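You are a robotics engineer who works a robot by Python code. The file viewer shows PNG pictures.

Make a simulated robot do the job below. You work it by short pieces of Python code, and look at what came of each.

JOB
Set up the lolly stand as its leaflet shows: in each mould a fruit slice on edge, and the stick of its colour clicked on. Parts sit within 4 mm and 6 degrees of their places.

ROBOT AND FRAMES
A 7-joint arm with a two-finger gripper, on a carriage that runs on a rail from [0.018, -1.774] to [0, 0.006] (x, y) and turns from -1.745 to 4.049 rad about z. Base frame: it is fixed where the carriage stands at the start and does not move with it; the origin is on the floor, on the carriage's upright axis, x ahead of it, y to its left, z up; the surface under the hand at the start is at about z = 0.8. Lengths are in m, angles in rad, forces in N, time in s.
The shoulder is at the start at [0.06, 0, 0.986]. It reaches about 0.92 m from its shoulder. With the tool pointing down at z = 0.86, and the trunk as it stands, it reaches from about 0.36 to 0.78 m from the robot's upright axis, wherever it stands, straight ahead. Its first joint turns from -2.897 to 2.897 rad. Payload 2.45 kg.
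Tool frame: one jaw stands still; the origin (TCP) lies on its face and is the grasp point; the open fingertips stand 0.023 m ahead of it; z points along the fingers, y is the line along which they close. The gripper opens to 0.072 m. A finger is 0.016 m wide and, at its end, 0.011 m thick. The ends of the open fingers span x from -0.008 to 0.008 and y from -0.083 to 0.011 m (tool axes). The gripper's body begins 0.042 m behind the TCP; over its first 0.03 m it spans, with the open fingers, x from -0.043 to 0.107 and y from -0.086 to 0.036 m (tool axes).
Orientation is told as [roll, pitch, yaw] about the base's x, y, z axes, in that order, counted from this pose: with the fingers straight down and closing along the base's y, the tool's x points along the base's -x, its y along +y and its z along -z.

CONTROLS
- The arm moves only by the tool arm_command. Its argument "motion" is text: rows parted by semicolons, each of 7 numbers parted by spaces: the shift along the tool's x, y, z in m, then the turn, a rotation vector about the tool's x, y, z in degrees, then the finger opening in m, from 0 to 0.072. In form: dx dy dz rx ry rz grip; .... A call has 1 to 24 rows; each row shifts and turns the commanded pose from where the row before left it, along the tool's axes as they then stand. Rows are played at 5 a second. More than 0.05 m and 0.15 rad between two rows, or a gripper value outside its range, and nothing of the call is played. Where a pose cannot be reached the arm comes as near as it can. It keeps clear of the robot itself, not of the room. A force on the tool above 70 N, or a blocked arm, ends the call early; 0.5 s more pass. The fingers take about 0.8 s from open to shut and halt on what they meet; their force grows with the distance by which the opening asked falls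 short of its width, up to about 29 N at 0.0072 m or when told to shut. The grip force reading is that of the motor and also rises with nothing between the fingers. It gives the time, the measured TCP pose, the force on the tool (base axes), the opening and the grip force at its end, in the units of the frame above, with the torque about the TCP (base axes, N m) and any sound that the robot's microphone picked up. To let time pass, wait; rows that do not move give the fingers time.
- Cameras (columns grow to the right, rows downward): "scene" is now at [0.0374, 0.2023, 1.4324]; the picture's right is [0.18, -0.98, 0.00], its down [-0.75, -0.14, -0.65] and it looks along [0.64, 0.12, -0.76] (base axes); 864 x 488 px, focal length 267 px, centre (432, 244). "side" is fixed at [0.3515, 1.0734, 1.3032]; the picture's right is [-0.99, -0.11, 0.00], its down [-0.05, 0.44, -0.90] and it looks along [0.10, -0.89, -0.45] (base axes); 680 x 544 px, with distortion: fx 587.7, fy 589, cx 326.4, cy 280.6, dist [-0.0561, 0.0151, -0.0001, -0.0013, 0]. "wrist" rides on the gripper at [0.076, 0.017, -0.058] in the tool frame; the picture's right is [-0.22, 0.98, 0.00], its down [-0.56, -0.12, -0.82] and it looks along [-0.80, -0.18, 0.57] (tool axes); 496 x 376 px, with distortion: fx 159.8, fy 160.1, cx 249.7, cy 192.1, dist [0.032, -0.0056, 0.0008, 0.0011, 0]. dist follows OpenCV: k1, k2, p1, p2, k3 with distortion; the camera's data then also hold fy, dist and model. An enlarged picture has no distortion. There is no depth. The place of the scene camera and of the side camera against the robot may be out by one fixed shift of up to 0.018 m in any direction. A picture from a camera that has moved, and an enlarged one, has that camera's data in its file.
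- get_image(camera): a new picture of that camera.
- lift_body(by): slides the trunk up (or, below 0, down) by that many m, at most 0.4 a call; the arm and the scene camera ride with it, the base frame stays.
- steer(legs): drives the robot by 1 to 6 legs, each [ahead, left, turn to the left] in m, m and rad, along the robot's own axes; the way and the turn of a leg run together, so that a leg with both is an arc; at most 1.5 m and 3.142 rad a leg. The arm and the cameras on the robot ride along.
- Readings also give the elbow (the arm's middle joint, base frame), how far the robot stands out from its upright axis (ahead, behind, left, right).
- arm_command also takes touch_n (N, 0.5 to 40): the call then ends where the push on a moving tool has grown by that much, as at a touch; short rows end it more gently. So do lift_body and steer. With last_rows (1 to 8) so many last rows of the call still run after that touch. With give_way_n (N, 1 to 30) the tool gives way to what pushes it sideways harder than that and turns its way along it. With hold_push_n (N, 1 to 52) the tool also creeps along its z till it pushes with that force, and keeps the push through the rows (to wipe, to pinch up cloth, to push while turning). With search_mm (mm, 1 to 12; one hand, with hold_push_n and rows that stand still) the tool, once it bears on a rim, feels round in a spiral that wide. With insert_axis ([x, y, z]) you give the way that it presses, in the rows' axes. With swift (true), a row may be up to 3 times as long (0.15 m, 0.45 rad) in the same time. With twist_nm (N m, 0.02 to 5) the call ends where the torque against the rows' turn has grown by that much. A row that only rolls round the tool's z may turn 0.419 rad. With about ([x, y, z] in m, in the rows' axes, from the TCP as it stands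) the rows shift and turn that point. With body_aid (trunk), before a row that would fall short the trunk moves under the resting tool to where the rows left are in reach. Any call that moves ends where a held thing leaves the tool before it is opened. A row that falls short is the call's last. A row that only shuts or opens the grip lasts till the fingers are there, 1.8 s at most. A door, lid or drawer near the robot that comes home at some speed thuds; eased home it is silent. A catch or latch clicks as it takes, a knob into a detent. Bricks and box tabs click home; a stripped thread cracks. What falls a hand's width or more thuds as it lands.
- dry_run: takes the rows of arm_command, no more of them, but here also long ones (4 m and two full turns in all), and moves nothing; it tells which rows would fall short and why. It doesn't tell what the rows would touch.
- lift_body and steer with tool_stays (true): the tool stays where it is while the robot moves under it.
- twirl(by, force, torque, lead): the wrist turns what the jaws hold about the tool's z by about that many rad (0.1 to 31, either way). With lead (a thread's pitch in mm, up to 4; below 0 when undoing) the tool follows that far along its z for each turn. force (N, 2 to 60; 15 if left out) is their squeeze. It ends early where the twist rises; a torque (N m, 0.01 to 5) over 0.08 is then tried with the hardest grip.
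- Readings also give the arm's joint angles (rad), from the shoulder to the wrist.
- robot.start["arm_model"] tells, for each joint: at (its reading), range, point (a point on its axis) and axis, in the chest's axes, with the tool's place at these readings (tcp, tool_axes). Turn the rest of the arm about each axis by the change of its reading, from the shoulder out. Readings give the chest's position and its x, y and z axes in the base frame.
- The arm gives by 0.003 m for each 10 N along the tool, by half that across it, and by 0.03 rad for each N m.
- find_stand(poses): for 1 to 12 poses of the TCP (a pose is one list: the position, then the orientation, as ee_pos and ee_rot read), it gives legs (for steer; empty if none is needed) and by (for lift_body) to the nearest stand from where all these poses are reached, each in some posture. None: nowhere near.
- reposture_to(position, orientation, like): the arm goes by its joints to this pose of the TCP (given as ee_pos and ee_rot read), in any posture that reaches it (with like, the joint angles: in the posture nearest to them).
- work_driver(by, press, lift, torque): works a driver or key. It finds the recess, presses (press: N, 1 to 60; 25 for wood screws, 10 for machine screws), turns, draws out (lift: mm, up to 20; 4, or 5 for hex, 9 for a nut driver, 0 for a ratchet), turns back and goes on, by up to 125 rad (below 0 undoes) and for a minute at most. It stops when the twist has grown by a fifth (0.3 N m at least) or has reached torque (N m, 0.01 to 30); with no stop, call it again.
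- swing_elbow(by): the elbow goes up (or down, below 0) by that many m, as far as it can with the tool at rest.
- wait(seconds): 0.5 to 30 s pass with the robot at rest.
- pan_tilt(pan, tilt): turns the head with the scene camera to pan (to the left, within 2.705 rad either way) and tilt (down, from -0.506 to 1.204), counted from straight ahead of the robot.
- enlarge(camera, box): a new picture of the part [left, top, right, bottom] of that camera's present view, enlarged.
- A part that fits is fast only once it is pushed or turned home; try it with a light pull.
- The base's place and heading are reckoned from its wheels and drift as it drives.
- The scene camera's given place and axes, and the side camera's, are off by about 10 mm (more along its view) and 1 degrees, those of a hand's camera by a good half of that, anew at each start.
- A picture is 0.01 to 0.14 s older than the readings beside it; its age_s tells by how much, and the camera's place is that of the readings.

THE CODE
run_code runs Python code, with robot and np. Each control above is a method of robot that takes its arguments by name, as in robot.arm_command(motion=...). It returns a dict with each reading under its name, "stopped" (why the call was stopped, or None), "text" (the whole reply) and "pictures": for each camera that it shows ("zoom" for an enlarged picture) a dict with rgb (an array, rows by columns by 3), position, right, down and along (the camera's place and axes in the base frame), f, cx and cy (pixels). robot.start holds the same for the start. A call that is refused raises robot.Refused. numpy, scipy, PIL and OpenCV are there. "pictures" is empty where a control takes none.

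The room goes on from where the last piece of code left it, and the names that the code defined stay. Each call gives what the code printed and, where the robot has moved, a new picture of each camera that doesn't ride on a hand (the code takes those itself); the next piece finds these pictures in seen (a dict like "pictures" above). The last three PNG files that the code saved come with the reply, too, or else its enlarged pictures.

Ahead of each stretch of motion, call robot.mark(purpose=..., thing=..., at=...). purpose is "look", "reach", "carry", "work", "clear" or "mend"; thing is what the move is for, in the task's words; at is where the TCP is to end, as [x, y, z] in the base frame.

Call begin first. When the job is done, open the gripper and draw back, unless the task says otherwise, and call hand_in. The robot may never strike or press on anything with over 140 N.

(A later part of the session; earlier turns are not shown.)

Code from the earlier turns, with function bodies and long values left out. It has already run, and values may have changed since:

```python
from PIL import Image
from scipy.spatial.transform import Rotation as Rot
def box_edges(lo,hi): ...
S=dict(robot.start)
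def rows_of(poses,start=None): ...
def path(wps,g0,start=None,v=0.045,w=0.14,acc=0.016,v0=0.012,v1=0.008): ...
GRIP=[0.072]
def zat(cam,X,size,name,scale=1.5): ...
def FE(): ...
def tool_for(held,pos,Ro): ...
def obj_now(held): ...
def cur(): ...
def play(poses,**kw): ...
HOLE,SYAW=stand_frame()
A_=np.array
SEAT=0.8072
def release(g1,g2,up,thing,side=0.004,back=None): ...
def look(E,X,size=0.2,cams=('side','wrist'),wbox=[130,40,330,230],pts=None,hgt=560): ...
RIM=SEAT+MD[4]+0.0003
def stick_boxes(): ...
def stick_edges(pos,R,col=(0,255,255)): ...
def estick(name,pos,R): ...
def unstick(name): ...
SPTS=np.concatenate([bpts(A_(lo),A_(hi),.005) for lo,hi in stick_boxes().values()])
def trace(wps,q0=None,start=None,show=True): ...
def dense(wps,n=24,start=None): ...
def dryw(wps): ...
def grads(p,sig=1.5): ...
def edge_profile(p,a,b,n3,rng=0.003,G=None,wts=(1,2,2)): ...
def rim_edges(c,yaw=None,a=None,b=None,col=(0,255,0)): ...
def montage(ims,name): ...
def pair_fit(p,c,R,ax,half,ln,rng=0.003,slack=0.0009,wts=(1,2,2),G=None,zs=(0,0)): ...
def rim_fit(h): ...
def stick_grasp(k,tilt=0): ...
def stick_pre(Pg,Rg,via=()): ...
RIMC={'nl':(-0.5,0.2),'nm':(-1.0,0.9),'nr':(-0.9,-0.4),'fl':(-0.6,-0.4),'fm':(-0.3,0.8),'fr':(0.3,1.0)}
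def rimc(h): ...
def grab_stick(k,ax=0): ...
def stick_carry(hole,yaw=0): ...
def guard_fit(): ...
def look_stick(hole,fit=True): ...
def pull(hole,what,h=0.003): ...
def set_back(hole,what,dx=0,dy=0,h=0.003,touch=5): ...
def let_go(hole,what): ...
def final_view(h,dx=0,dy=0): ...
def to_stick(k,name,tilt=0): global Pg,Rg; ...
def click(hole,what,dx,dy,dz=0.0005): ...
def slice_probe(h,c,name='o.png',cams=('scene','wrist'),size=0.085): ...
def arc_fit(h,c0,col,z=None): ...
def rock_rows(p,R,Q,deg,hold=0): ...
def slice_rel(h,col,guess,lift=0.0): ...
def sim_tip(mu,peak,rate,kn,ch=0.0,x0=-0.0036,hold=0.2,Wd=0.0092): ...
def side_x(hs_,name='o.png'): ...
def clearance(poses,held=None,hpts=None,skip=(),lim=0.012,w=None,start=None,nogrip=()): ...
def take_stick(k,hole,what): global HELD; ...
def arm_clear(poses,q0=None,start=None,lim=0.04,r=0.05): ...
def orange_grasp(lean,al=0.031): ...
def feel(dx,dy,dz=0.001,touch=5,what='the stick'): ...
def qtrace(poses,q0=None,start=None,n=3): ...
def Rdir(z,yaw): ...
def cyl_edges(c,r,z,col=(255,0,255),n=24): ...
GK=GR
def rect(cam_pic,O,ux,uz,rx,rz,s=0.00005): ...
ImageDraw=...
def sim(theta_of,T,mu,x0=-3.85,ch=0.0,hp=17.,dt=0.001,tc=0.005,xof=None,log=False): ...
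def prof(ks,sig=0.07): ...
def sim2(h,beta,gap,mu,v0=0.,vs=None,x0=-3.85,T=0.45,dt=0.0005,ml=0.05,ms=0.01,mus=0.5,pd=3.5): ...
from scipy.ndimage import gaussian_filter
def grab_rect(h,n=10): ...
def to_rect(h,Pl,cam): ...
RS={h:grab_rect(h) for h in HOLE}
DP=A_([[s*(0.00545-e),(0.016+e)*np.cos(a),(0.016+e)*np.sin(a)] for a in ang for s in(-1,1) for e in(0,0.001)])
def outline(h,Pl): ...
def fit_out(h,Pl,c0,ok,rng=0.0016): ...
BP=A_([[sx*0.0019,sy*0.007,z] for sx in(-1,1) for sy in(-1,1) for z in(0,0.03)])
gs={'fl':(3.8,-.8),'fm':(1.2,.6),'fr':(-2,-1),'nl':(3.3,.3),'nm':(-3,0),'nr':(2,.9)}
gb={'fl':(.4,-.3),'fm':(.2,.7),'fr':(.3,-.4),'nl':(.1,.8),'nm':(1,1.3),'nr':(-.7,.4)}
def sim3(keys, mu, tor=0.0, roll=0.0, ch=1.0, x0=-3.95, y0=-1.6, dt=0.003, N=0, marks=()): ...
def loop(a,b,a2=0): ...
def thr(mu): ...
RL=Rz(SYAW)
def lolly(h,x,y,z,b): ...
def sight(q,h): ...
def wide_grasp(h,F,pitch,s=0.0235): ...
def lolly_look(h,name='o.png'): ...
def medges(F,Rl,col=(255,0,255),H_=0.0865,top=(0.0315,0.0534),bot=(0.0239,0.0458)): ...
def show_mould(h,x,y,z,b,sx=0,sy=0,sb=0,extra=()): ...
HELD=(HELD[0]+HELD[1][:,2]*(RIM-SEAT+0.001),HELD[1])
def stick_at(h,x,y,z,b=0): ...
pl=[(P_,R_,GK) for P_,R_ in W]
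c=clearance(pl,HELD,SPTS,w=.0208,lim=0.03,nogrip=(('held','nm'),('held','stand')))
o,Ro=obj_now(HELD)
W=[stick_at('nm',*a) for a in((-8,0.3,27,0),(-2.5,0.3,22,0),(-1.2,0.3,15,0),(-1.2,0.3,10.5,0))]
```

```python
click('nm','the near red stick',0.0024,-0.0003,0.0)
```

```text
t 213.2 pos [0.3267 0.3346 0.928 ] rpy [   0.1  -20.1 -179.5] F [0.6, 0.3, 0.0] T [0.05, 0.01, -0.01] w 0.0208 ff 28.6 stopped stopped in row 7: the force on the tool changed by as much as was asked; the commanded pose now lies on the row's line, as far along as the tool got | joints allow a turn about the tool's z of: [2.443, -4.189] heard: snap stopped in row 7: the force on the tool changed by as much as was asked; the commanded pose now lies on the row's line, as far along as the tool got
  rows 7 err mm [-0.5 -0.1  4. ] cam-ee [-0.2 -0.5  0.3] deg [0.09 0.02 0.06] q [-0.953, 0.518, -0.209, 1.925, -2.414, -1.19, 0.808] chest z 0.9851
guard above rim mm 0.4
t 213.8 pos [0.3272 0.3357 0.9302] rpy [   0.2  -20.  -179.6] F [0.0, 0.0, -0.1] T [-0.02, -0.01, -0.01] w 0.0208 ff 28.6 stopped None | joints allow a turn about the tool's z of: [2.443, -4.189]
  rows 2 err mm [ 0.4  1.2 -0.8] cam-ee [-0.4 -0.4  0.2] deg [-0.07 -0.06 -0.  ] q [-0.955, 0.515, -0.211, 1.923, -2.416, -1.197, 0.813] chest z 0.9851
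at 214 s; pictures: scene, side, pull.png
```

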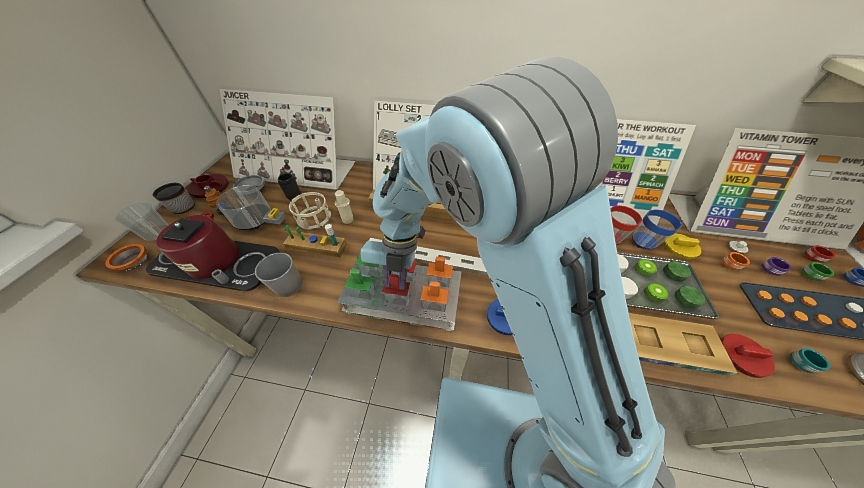

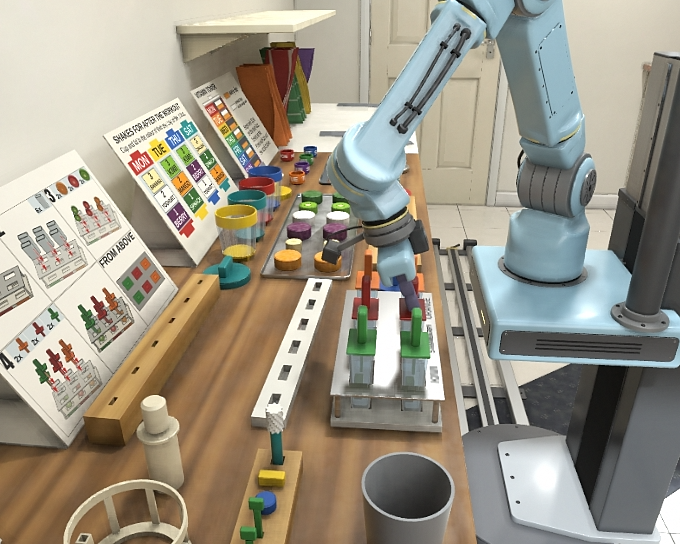

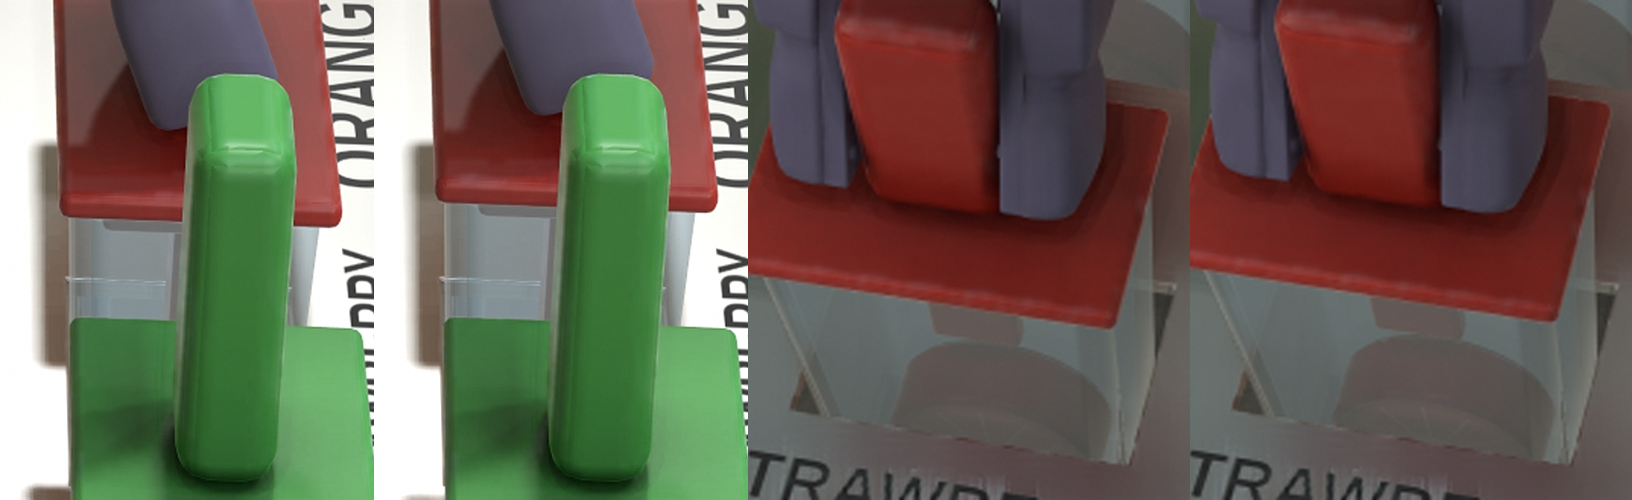

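```python
set_back('nm','the near red stick',-0.0005,-0.0003)
def measure(hs,gs,gb,save='o.png'):
    row=[]
    for h in hs:
        RS[h]=grab_rect(h,8);top_=75 if h[0]=='f' else 147;bot=322 if h[0]=='f' else 332
        bl,_=outline(h,BP+[gb[h][0]/1e3,gb[h][1]/1e3,RIM-0.0403+0.0016]);k=bl[:,1]>top_;bx0,bx1,by=bl[k][:,0].min()-8,bl[k][:,0].max()+8,bl[:,1].max()+10
        okS=lambda P:(P[:,1]>top_)&(P[:,1]<bot)&(P[:,0]<530)&~((P[:,0]>bx0)&(P[:,0]<bx1)&(P[:,1]<by))&~((h=='fr')&(P[:,0]<350)&(P[:,1]>215))&~((h=='fm')&(P[:,0]<205)&(P[:,1]>295))
        cs,ps=fit_out(h,DP,A_([gs[h][0]/1e3,gs[h][1]/1e3,SEAT+0.0205]),okS);im=RS[h][0];m=np.median(im[200:330,200:400].reshape(-1,3),0)
        I=Image.fromarray(np.clip((im-m)*4+128,0,255).astype(np.uint8));dr=ImageDraw.Draw(I)
        for u,v in ps: dr.ellipse([u-1,v-1,u+1,v+1],fill=(255,255,0))
        for u,v in bl[k]: dr.point([u,v],fill=(255,0,255))
        G=gaussian_filter(im,(1.5,1.5,0));cx=int((bx0+bx1)/2)+(10 if h[1]!='r' else 0);pr=np.linalg.norm(np.gradient(G[:,cx-30:cx+30].mean(1),axis=0),axis=1);y0=int(by-10);w_=pr[y0-9:y0+9];k=w_.argmax();kk=np.arange(max(0,k-3),min(18,k+4));ye=y0-9+(kk*w_[kk]).sum()/w_[kk].sum()
        bxm=gb[h][0]-(ye-(by-10))/10.15;dr.line([(cx-30,ye),(cx+30,ye)],fill=(255,0,255));dr.text((10,380),h,fill=(255,255,0))
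        print(h,'slice - hole',(cs[:2]*1000).round(2),'blade x %.2f'%bxm,'slice - mould x %.2f'%(cs[0]*1000-bxm));row.append(I)
    montage([row[i:i+3] for i in range(0,len(row),3)],save)
gs['nm']=(-0.5,0);gb['nm']=(0.6,0.3)
measure(('nl','nm','nr'),gs,gb)
```

```text
t 215.4 pos [0.3262 0.3341 0.9279] rpy [   0.1  -20.  -179.6] F [0.1, 1.3, -0.5] T [0.03, -0.03, -0.03] w 0.0208 ff 28.4 stopped stopped in row 5: the force on the tool changed by as much as was asked; the commanded pose now lies on the row's line, as far along as the tool got | joints allow a turn about the tool's z of: [2.443, -4.189] stopped in row 5: the force on the tool changed by as much as was asked; the commanded pose now lies on the row's line, as far along as the tool got
  rows 5 err mm [-0.3 -1.1  3.9] cam-ee [-0.4 -1.2  0.5] deg [ 0.11 -0.08  0.01] q [-0.953, 0.515, -0.211, 1.93, -2.416, -1.187, 0.805] chest z 0.9851
guard above rim mm 0.4
nl slice - hole [3.25 0.2 ] blade x 0.03 slice - mould x 3.22
nm slice - hole [-0.9 -1.6] blade x 0.80 slice - mould x -1.70
nr slice - hole [1.4 0.7] blade x -0.67 slice - mould x 2.07
at 215 s; pictures: scene, side, o.png
```

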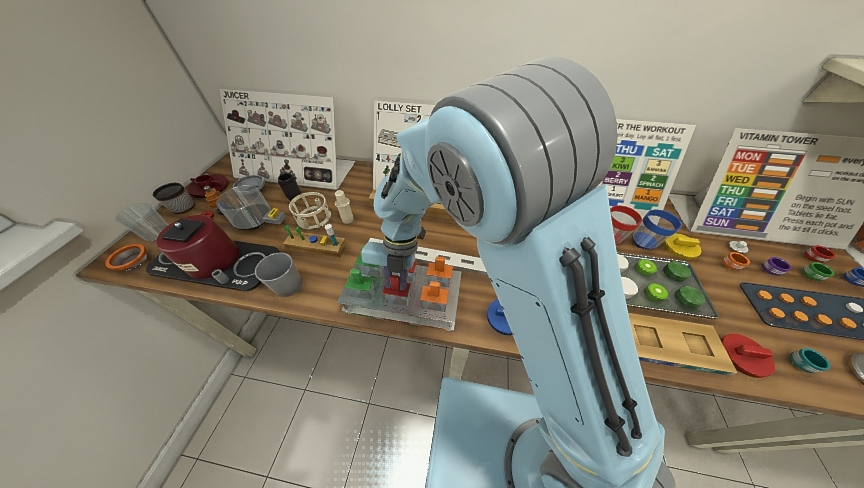

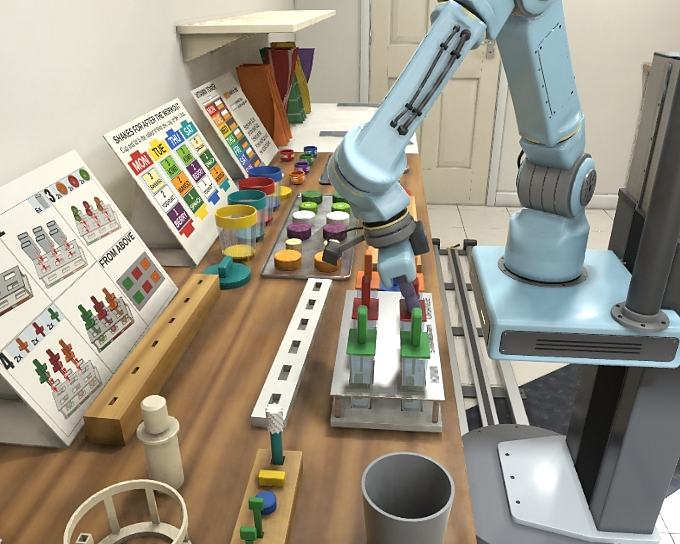

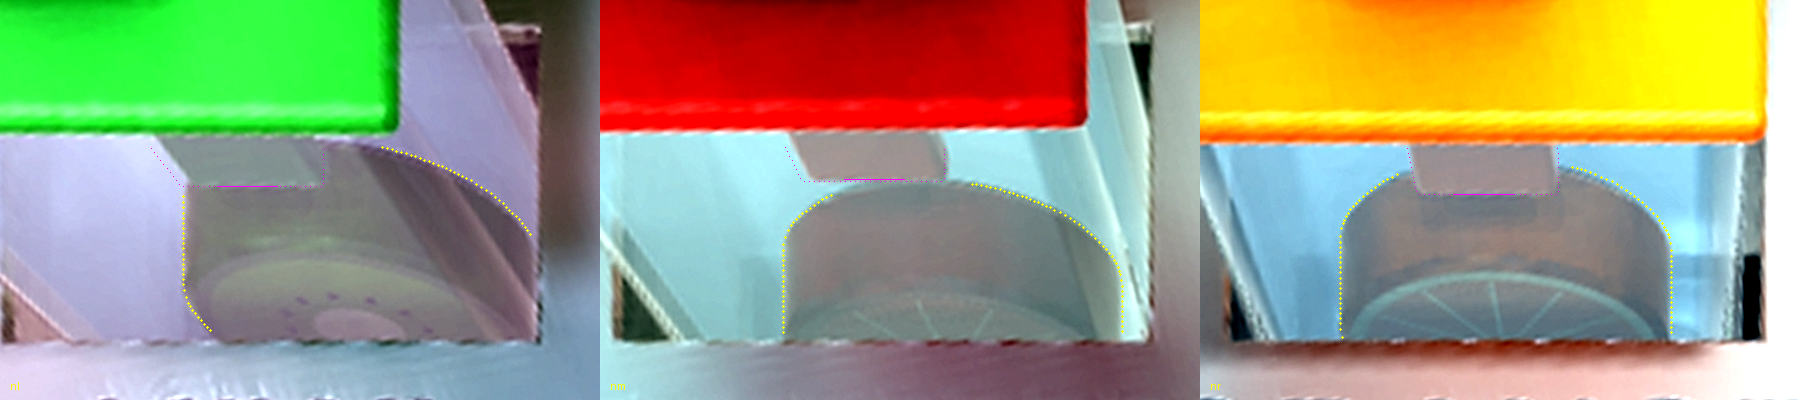

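```python
estick('onnm',A_([HOLE['nm'][0]+0.0007,HOLE['nm'][1],RIM]),RL)
release(.026,.032,0.042,'the near red stick',back=[0.004,0,0.044])
F1=A_([HOLE['fl'][0]+0.0003,HOLE['fl'][1]-0.0002,SEAT]);estick('onfl',A_([F1[0],F1[1],RIM]),RL)
Pg,Rg=wide_grasp('fl',F1,20);pre=Pg+[0,0,0.042]+Rg[:,1]*0.005;p,R=cur()
plr=path([((p+pre)/2+[0,0,0.022],Rg,.032,0.04),(pre,Rg,.032)],0.032,v1=0.012)
assert clearance(plr,lim=0.025)>0.005
t=robot.dry_run(motion='; '.join(rows_of(plr+[(Pg,Rg,.032)])))['text'];assert 'every row is in reach' in t,t
robot.mark(purpose='mend',thing='the far kiwi lolly, to centre its slice under the hole',at=Pg.tolist())
play(plr)
OL=A_([F1[0],F1[1],RIM+0.001])
look(stick_edges(OL,RL)+FE(),OL+[0,0,0.035],0.14,('side','scene'),hgt=620)
```

```text
t 216.9 pos [0.3299 0.3326 0.9709] rpy [  -0.1  -19.9 -179.4] F [0.7, 0.4, 0.0] T [0.02, 0.0, 0.0] w 0.0313 ff 0.0 stopped None | joints allow a turn about the tool's z of: [2.269, -4.189]
  rows 4 err mm [-0.6  2.6 -1.1] cam-ee [-1.  -1.   0.3] deg [-0.06  0.02  0.02] q [-0.956, 0.447, -0.223, 1.885, -2.409, -1.314, 0.89] chest z 0.9851
  clearance mm: {'fixed-onnm.handle': (8.0, 0), 'moving-onnm.handle': (16.2, 0), 'moving-onfl.handle': (6.7, 3), 'fixed-onfl.handle': (6.5, 3)}
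t 218.1 pos [0.3928 0.415  0.971 ] rpy [   0.1  -19.9 -179.4] F [0.2, -0.2, -0.2] T [-0.05, -0.03, 0.03] w 0.0313 ff 0.0 stopped None | joints allow a turn about the tool's z of: [2.094, -4.363]
  rows 4 err mm [ 0.7 -2.  -0.6] cam-ee [-1.3 -0.2 -0.8] deg [-0.1  -0.    0.01] q [-0.934, 0.668, -0.195, 1.475, -2.32, -1.539, 1.052] chest z 0.9851
at 218 s; pictures: scene, side, o.png
```

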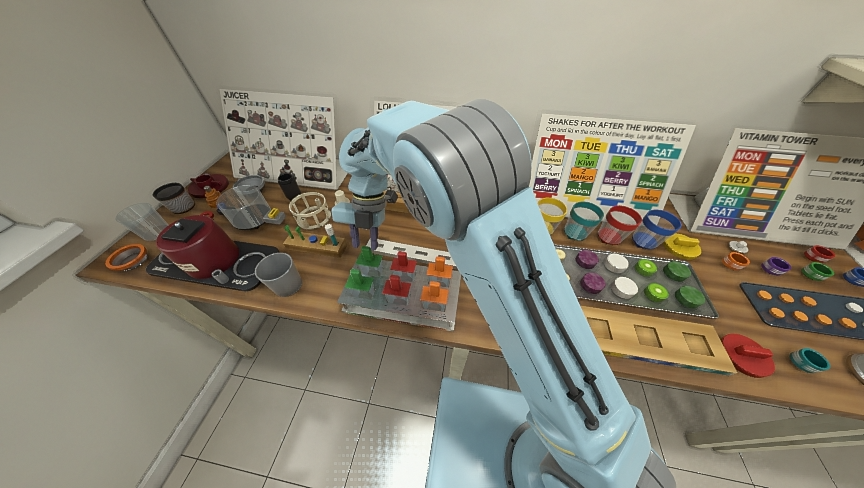

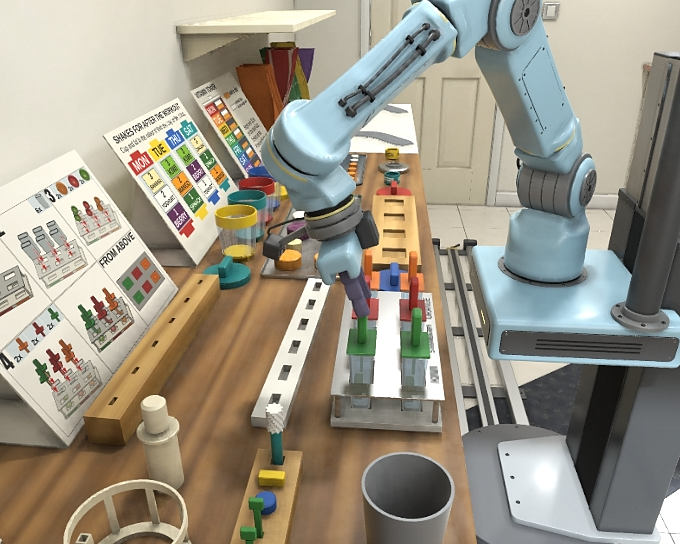

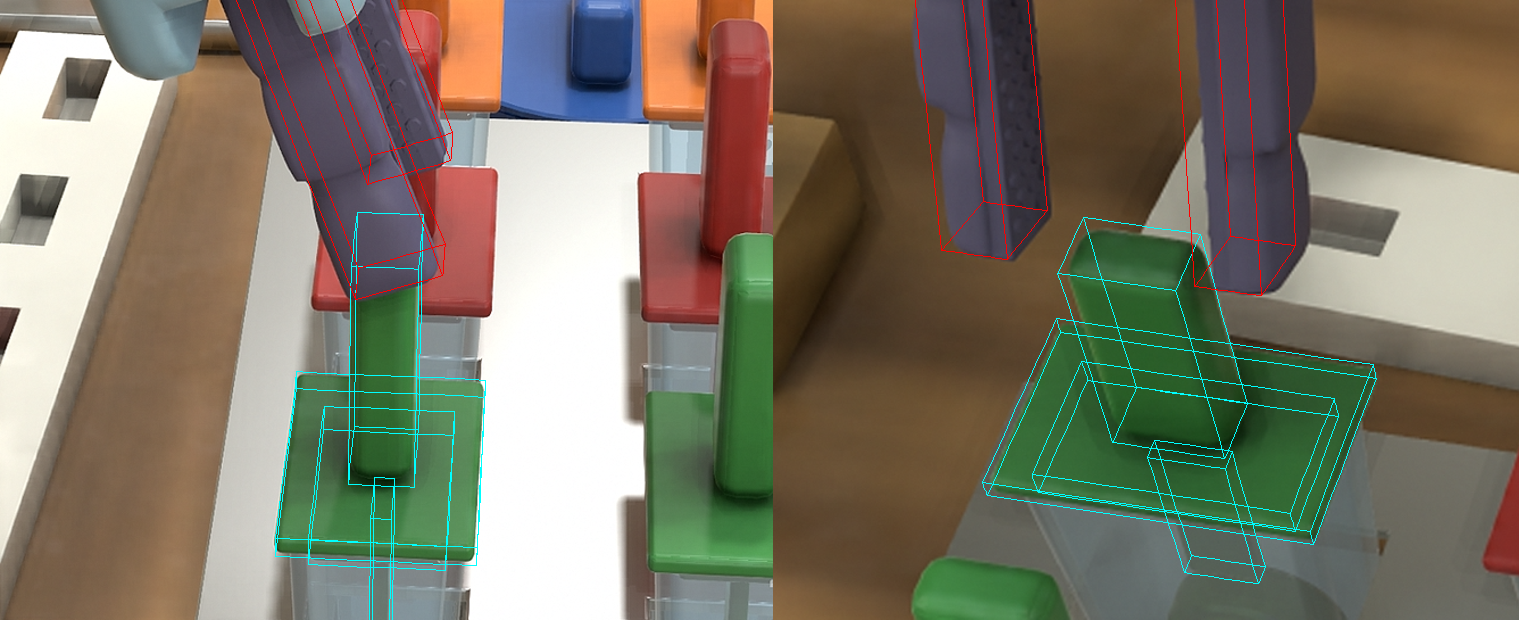

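```python
y=Rg[:,1];Pg3=Pg-y*0.0003
robot.mark(purpose='mend',thing='the far kiwi lolly, to centre its slice under the hole',at=Pg3.tolist())
play(path([(Pg3+y*0.003,Rg,.028,0,0.018)],GRIP[0])+[(Pg3+y*0.0002,Rg,.0245),(Pg3+y*0.0002,Rg,GK)])
assert 0.018<S['width']<0.023 and S['finger_force']>15
p,R=cur();HELD=(R.T@(OL-p),R.T@RL);unstick('onfl')
robot.mark(purpose='mend',thing='shift the far kiwi lolly in its pocket',at=(p+[-0.001,0,0]).tolist())
play([(p+[-0.0003,0,0.0015],R,GK),(p+[-0.001,0.0001,0.0022],R,GK)])
def side_rect(hs,name='o.png'):
    row=[]
    for h in hs:
        acc=0
        for k in range(4):
            p_=zat('side',A_([*HOLE[h][:2],SEAT+0.035]),0.10,'v_'+h,0)
            im,a,b=rect(p_,A_([HOLE[h][0],HOLE[h][1],SEAT]),RL[:,0],[0,0,1],(-0.02,0.02),(-0.022,0.075),0.0001);acc=acc+im.astype(float)
        I=Image.fromarray(np.clip((acc/4-55)*2.1,0,255).astype(np.uint8)).resize((800,970),Image.BICUBIC);dr=ImageDraw.Draw(I)
        for x in range(-20,21,2): dr.line([(400+x*20,0),(400+x*20,14 if x%10 else 30)],fill=(255,0,0));dr.line([(400+x*20,955),(400+x*20,970)],fill=(255,0,0))
        row.append(I)
    montage([row],name)
side_rect(('fl',))
```

```text
t 219.6 pos [0.3925 0.4237 0.9291] rpy [   0.2  -20.1 -179.5] F [-0.7, 0.6, -0.6] T [-0.01, 0.02, 0.0] w 0.0209 ff 29.5 stopped None | joints allow a turn about the tool's z of: [2.094, -4.363]
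  rows 5 err mm [ 0.2  0.5 -0.2] cam-ee [-1.7 -2.3 -0.1] deg [-0.22  0.09 -0.02] q [-0.942, 0.73, -0.197, 1.494, -2.33, -1.447, 0.993] chest z 0.9851
t 220.3 pos [0.3909 0.4223 0.9315] rpy [   0.2  -20.1 -179.5] F [-0.1, 0.3, -0.7] T [-0.01, -0.05, 0.0] w 0.0209 ff 28.8 stopped None | joints allow a turn about the tool's z of: [2.094, -4.363]
  rows 2 err mm [-0.4 -0.2  0.3] cam-ee [-1.5 -0.3  0.2] deg [-0.13  0.1  -0.02] q [-0.944, 0.724, -0.199, 1.496, -2.33, -1.45, 0.995] chest z 0.9851
at 220 s; pictures: scene, side, o.png
```

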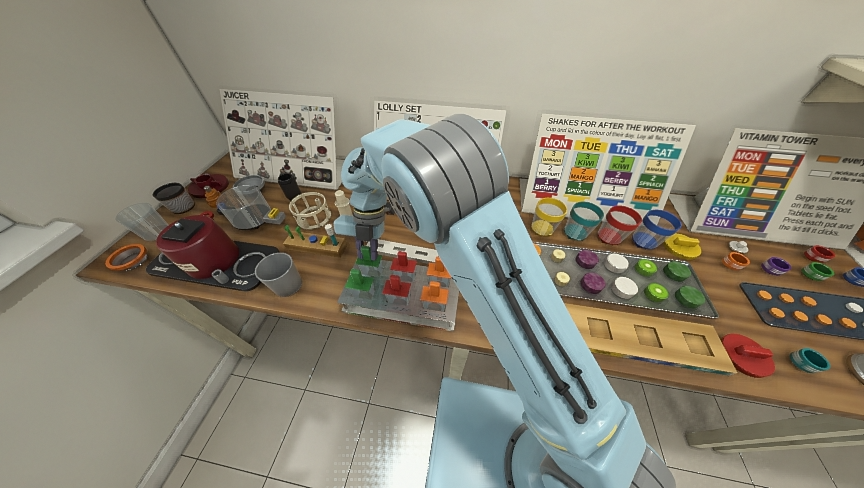

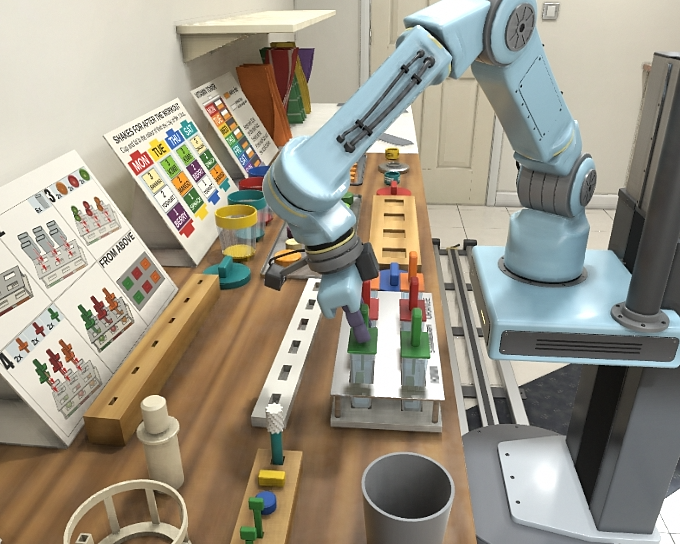

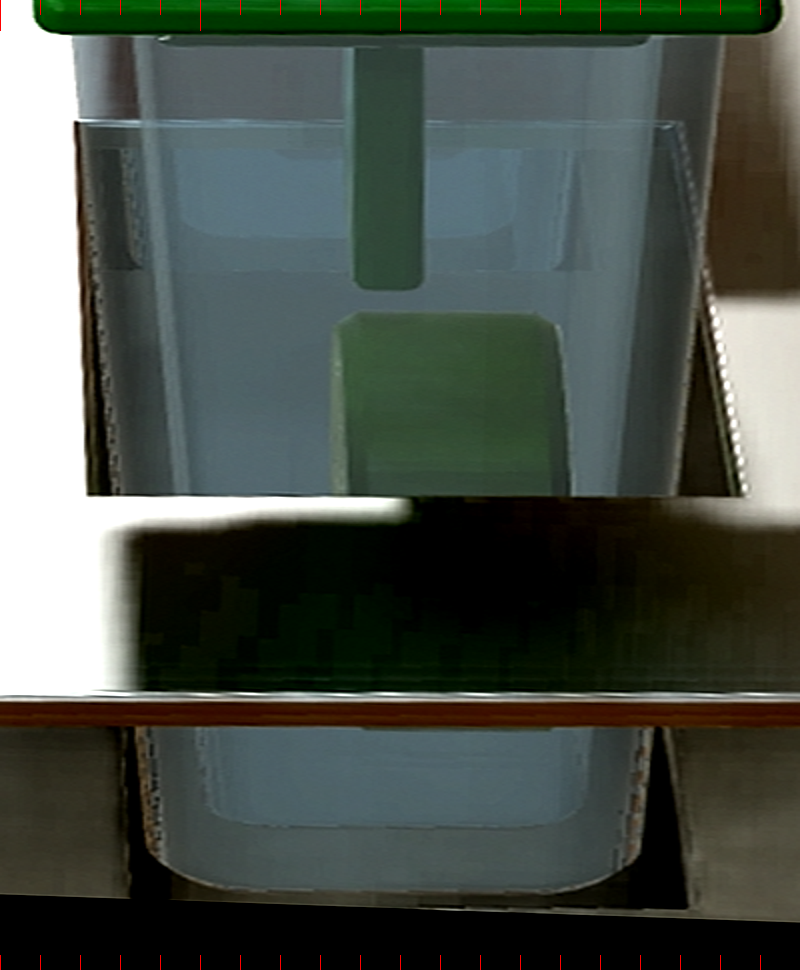

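```python
p,R=cur()
robot.mark(purpose='mend',thing='set the far kiwi lolly back in its pocket',at=(p+[0,0,-0.0025]).tolist())
play([(p+[0.0001,0,-d],R,GK) for d in(0.0012,0.0027,0.0042,0.0057)],touch_n=4)
print('guard above rim mm',round((obj_now(HELD)[0][2]-RIM)*1000,1))
side_rect(('fl',))
```

```text
t 221.7 pos [0.3921 0.4221 0.9285] rpy [   0.2  -20.2 -179.5] F [0.0, -1.0, -0.2] T [0.02, 0.0, -0.03] w 0.0209 ff 29.2 stopped stopped in row 4: the force on the tool changed by as much as was asked; the commanded pose now lies on the row's line, as far along as the tool got | joints allow a turn about the tool's z of: [2.094, -4.363] stopped in row 4: the force on the tool changed by as much as was asked; the commanded pose now lies on the row's line, as far along as the tool got
  rows 4 err mm [ 0.9 -0.6  2.5] cam-ee [-1.5 -1.  -0.5] deg [-0.01  0.08  0.03] q [-0.942, 0.73, -0.199, 1.496, -2.328, -1.445, 0.99] chest z 0.9851
guard above rim mm 0.2
at 222 s; pictures: scene, side, o.png
```

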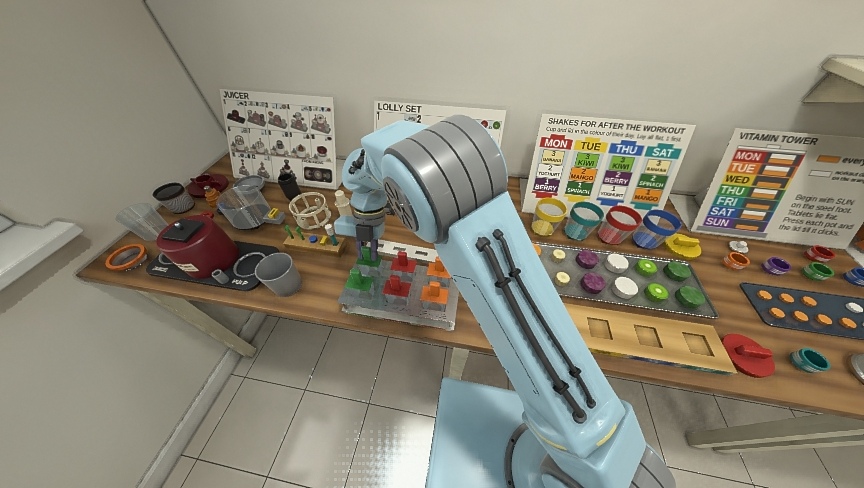

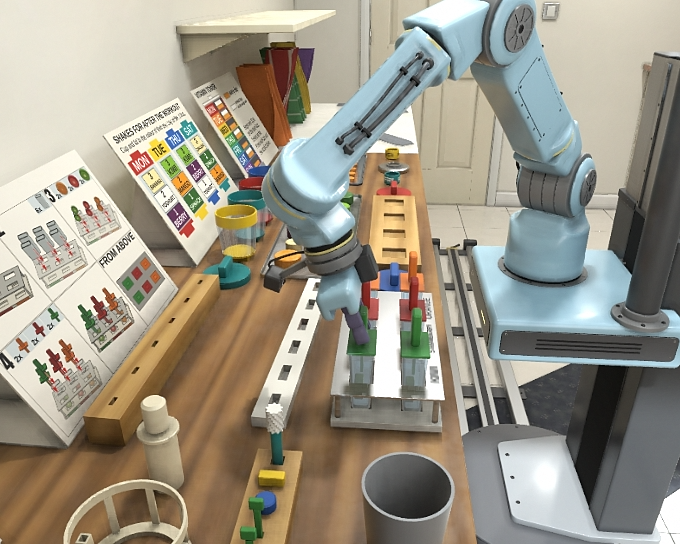

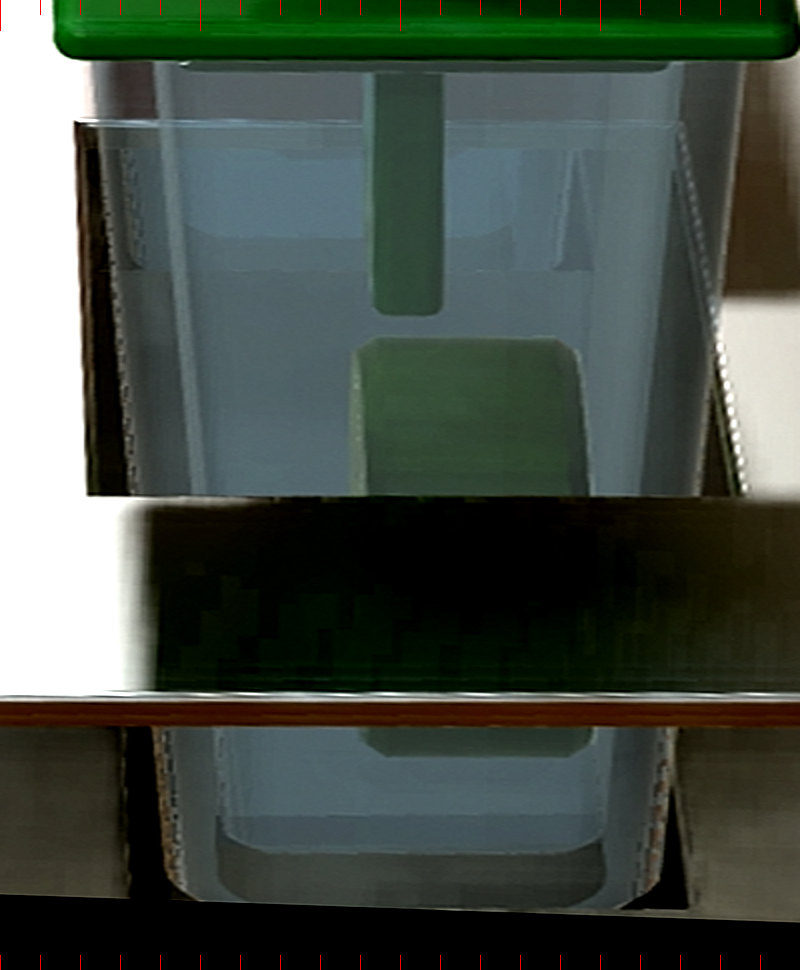

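```python
gs['fl']=(3.7,-1.2);gb['fl']=(0.1,-1.0)
measure(('fl',),gs,gb)
```

```text
fl slice - hole [ 3.9 -0.7] blade x 0.33 slice - mould x 3.57
at 222 s; pictures: o.png
```

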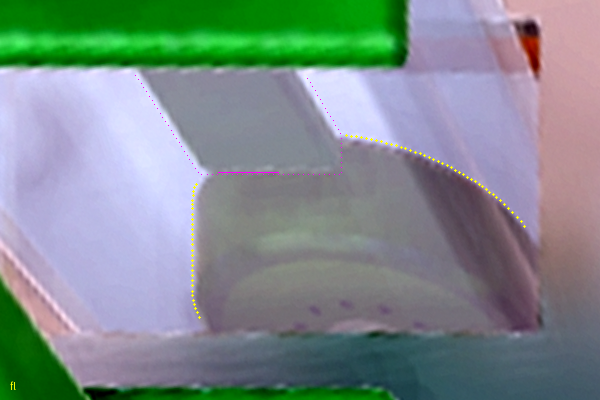

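```python
p,R=cur()
robot.mark(purpose='mend',thing='shift the far kiwi lolly in its pocket',at=(p+[-0.001,0,0.001]).tolist())
play([(p+[-0.0005,0.0002,0.0012],R,GK)])
side_rect(('fl',))
```

```text
t 222.0 pos [0.3907 0.4218 0.9287] rpy [   0.2  -20.1 -179.5] F [-0.3, -0.4, 0.9] T [-0.03, -0.05, 0.0] w 0.0209 ff 29.0 stopped None | joints allow a turn about the tool's z of: [2.094, -4.363]
  rows 1 err mm [-0.6 -0.1 -0.6] cam-ee [-0.9 -0.2  0.3] deg [-0.04 -0.06 -0.01] q [-0.944, 0.728, -0.199, 1.499, -2.33, -1.442, 0.99] chest z 0.9851
at 222 s; pictures: scene, side, o.png
```

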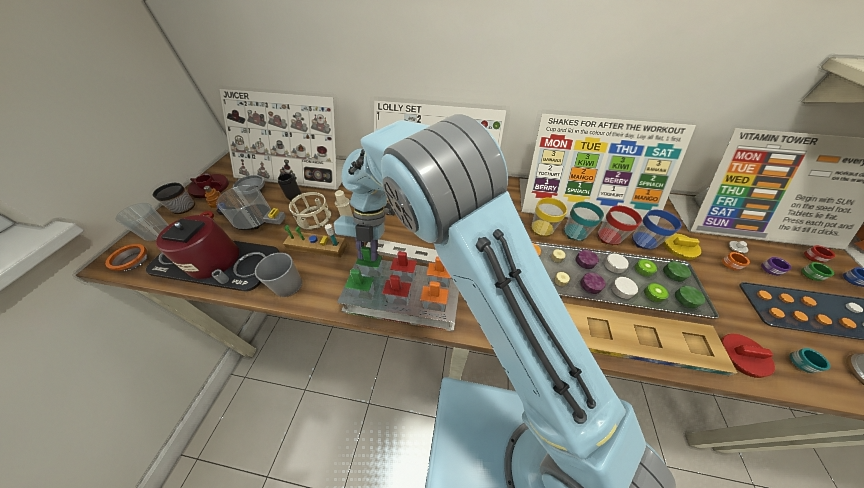

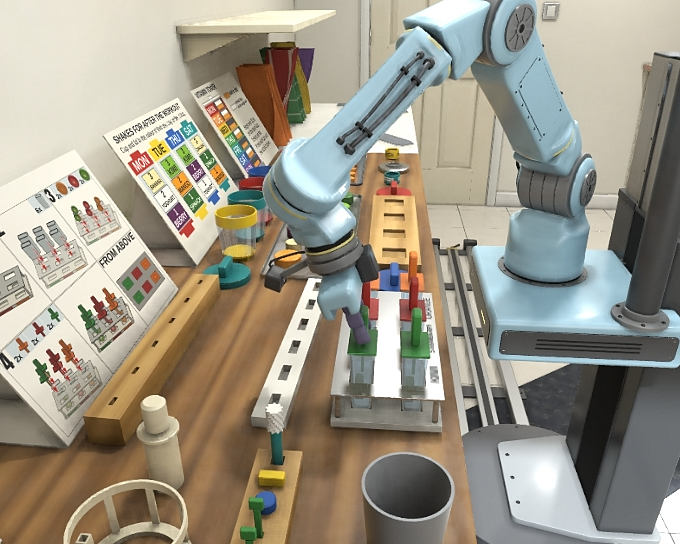

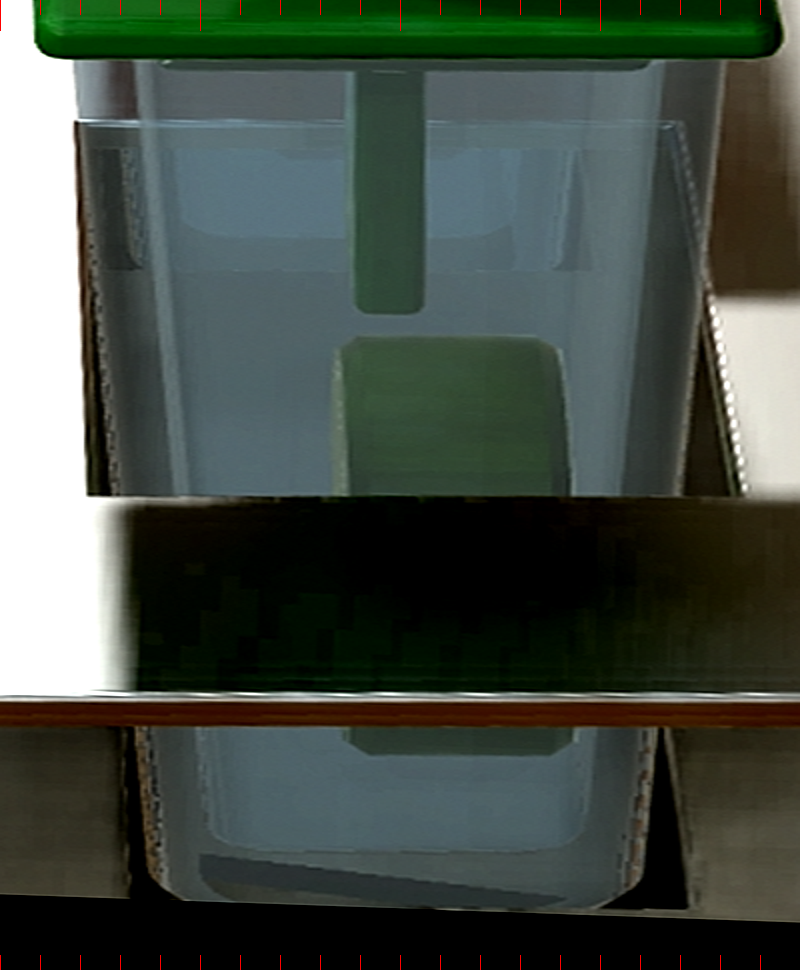

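```python
estick('onfl',A_([HOLE['fl'][0]-0.001,HOLE['fl'][1]-0.0005,RIM]),RL)
p,R=cur();y=R[:,1];end=A_([0.47,0.385,1.06])
pl=[(p,R,.026),(p+y*0.0025,R,.032)]
pl+=path([(p+y*0.004+[0.003,0,0.02],R,.034,0.005),(p+y*0.004+[0.012,0,0.065],R,.04,0.025),(end,R,.06)],.032,start=pl[-1][:2])
clearance(pl[2:],start=pl[1][:2],lim=0.02)
t=robot.dry_run(motion='; '.join(rows_of(pl)))['text'];assert 'every row is in reach' in t,t
robot.mark(purpose='clear',thing='the finished lolly stand',at=end.tolist())
play(pl)
gs['fl']=(2.9,-0.7);gb['fl']=(-0.8,-0.6);gb['nm']=(0.8,0.0);gs['nm']=(-0.9,-1.4)
measure(('fl','fm','fr','nl','nm','nr'),gs,gb,'o1.png')
E=[]
for h in HOLE:
    o=A_([*HOLE[h][:2],RIM+0.001]);E+=[(o+RL@a,o+RL@b,(0,255,255)) for n in('guard','handle') for a,b in box_edges(*stick_boxes()[n])]
look(E,A_([0.355,0.344,0.875]),0.27,('side','scene'),hgt=680)
```

```text
clearance mm: {'fixed-fl': (17.4, 0), 'fixed-onfl.guard': (13.3, 0), 'fixed-onfl.handle': (3.0, 0), 'moving-fl': (17.2, 0), 'moving-onfl.guard': (13.1, 0), 'moving-onfl.handle': (9.8, 0)}
t 224.5 pos [0.4712 0.3863 1.0621] rpy [  -0.1  -20.3 -179.6] F [-0.2, 0.0, 0.5] T [-0.02, -0.02, 0.02] w 0.0598 ff 0.1 stopped None | joints allow a turn about the tool's z of: [1.745, -4.712]
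  rows 8 err mm [0.8 0.9 2.4] cam-ee [-0.7 -0.7  0.6] deg [ 0.24  0.14 -0.15] q [-0.778, 0.698, -0.183, 1.122, -2.166, -1.991, 1.239] chest z 0.9851
fl slice - hole [ 2.75 -0.25] blade x -0.73 slice - mould x 3.48
fm slice - hole [0.95 0.3 ] blade x -0.25 slice - mould x 1.20
fr slice - hole [-1.95 -1.4 ] blade x 0.36 slice - mould x -2.31
nl slice - hole [ 2.8  -0.05] blade x 0.09 slice - mould x 2.71
nm slice - hole [-0.6  -1.85] blade x 0.88 slice - mould x -1.48
nr slice - hole [1.5  0.75] blade x -0.65 slice - mould x 2.15
at 225 s; pictures: scene, side, o1.png, o.png
```

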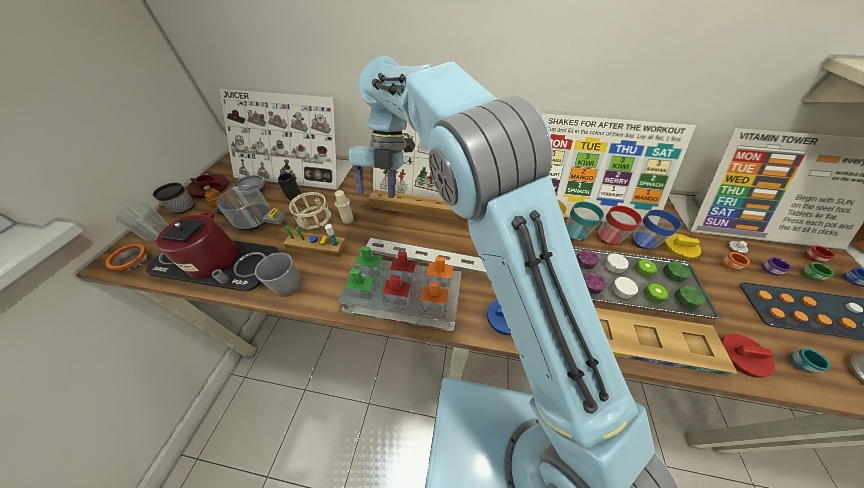

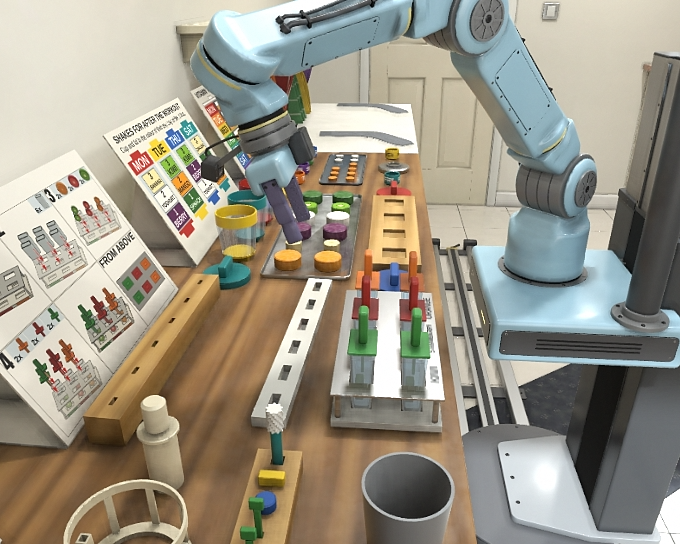

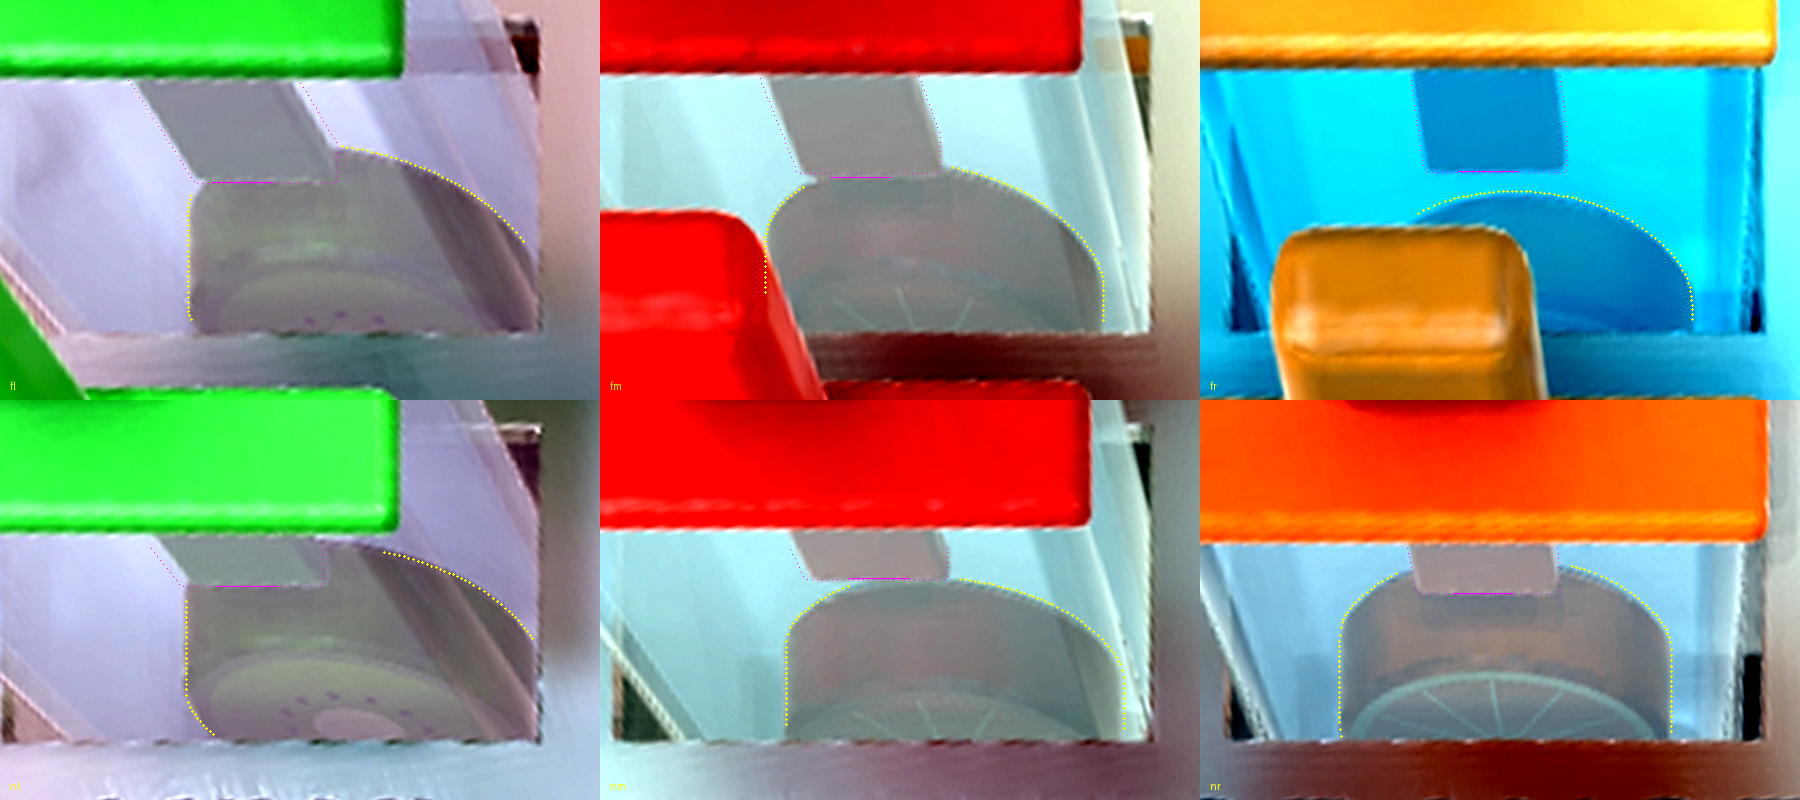

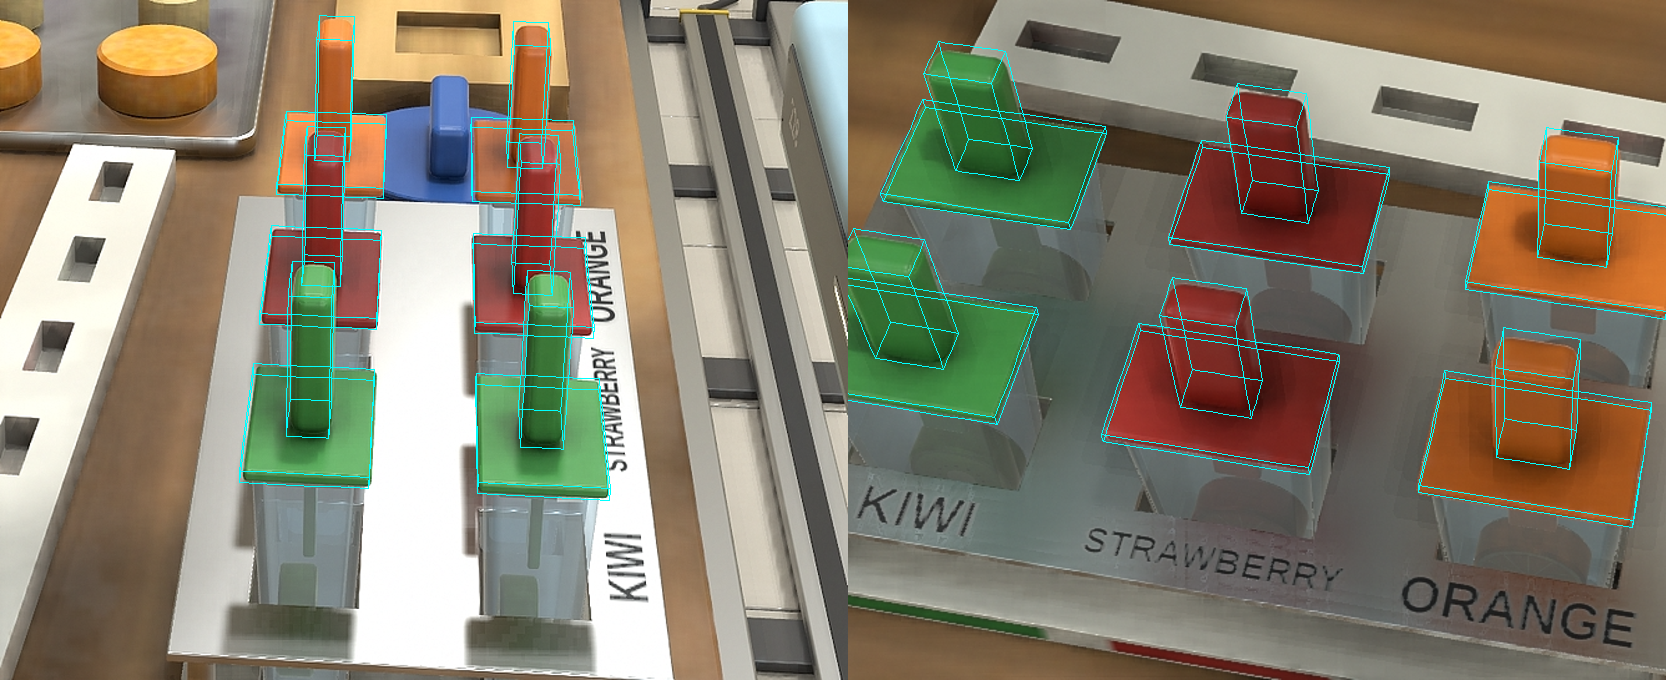

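```python
rows=[]
for cam,box in(('scene',(70,80,560,340)),('side',(0,200,490,544))):
    a=Image.fromarray(robot.start['pictures'][cam]['rgb']).crop(box);b=Image.fromarray(robot.get_image(camera=cam)['pictures'][cam]['rgb']).crop(box)
    rows.append([i.resize((int(i.width*1.7),int(i.height*1.7)),Image.BICUBIC) for i in(a,b)])
montage(rows,'o.png')
```

```text
at 225 s; pictures: o.png
```

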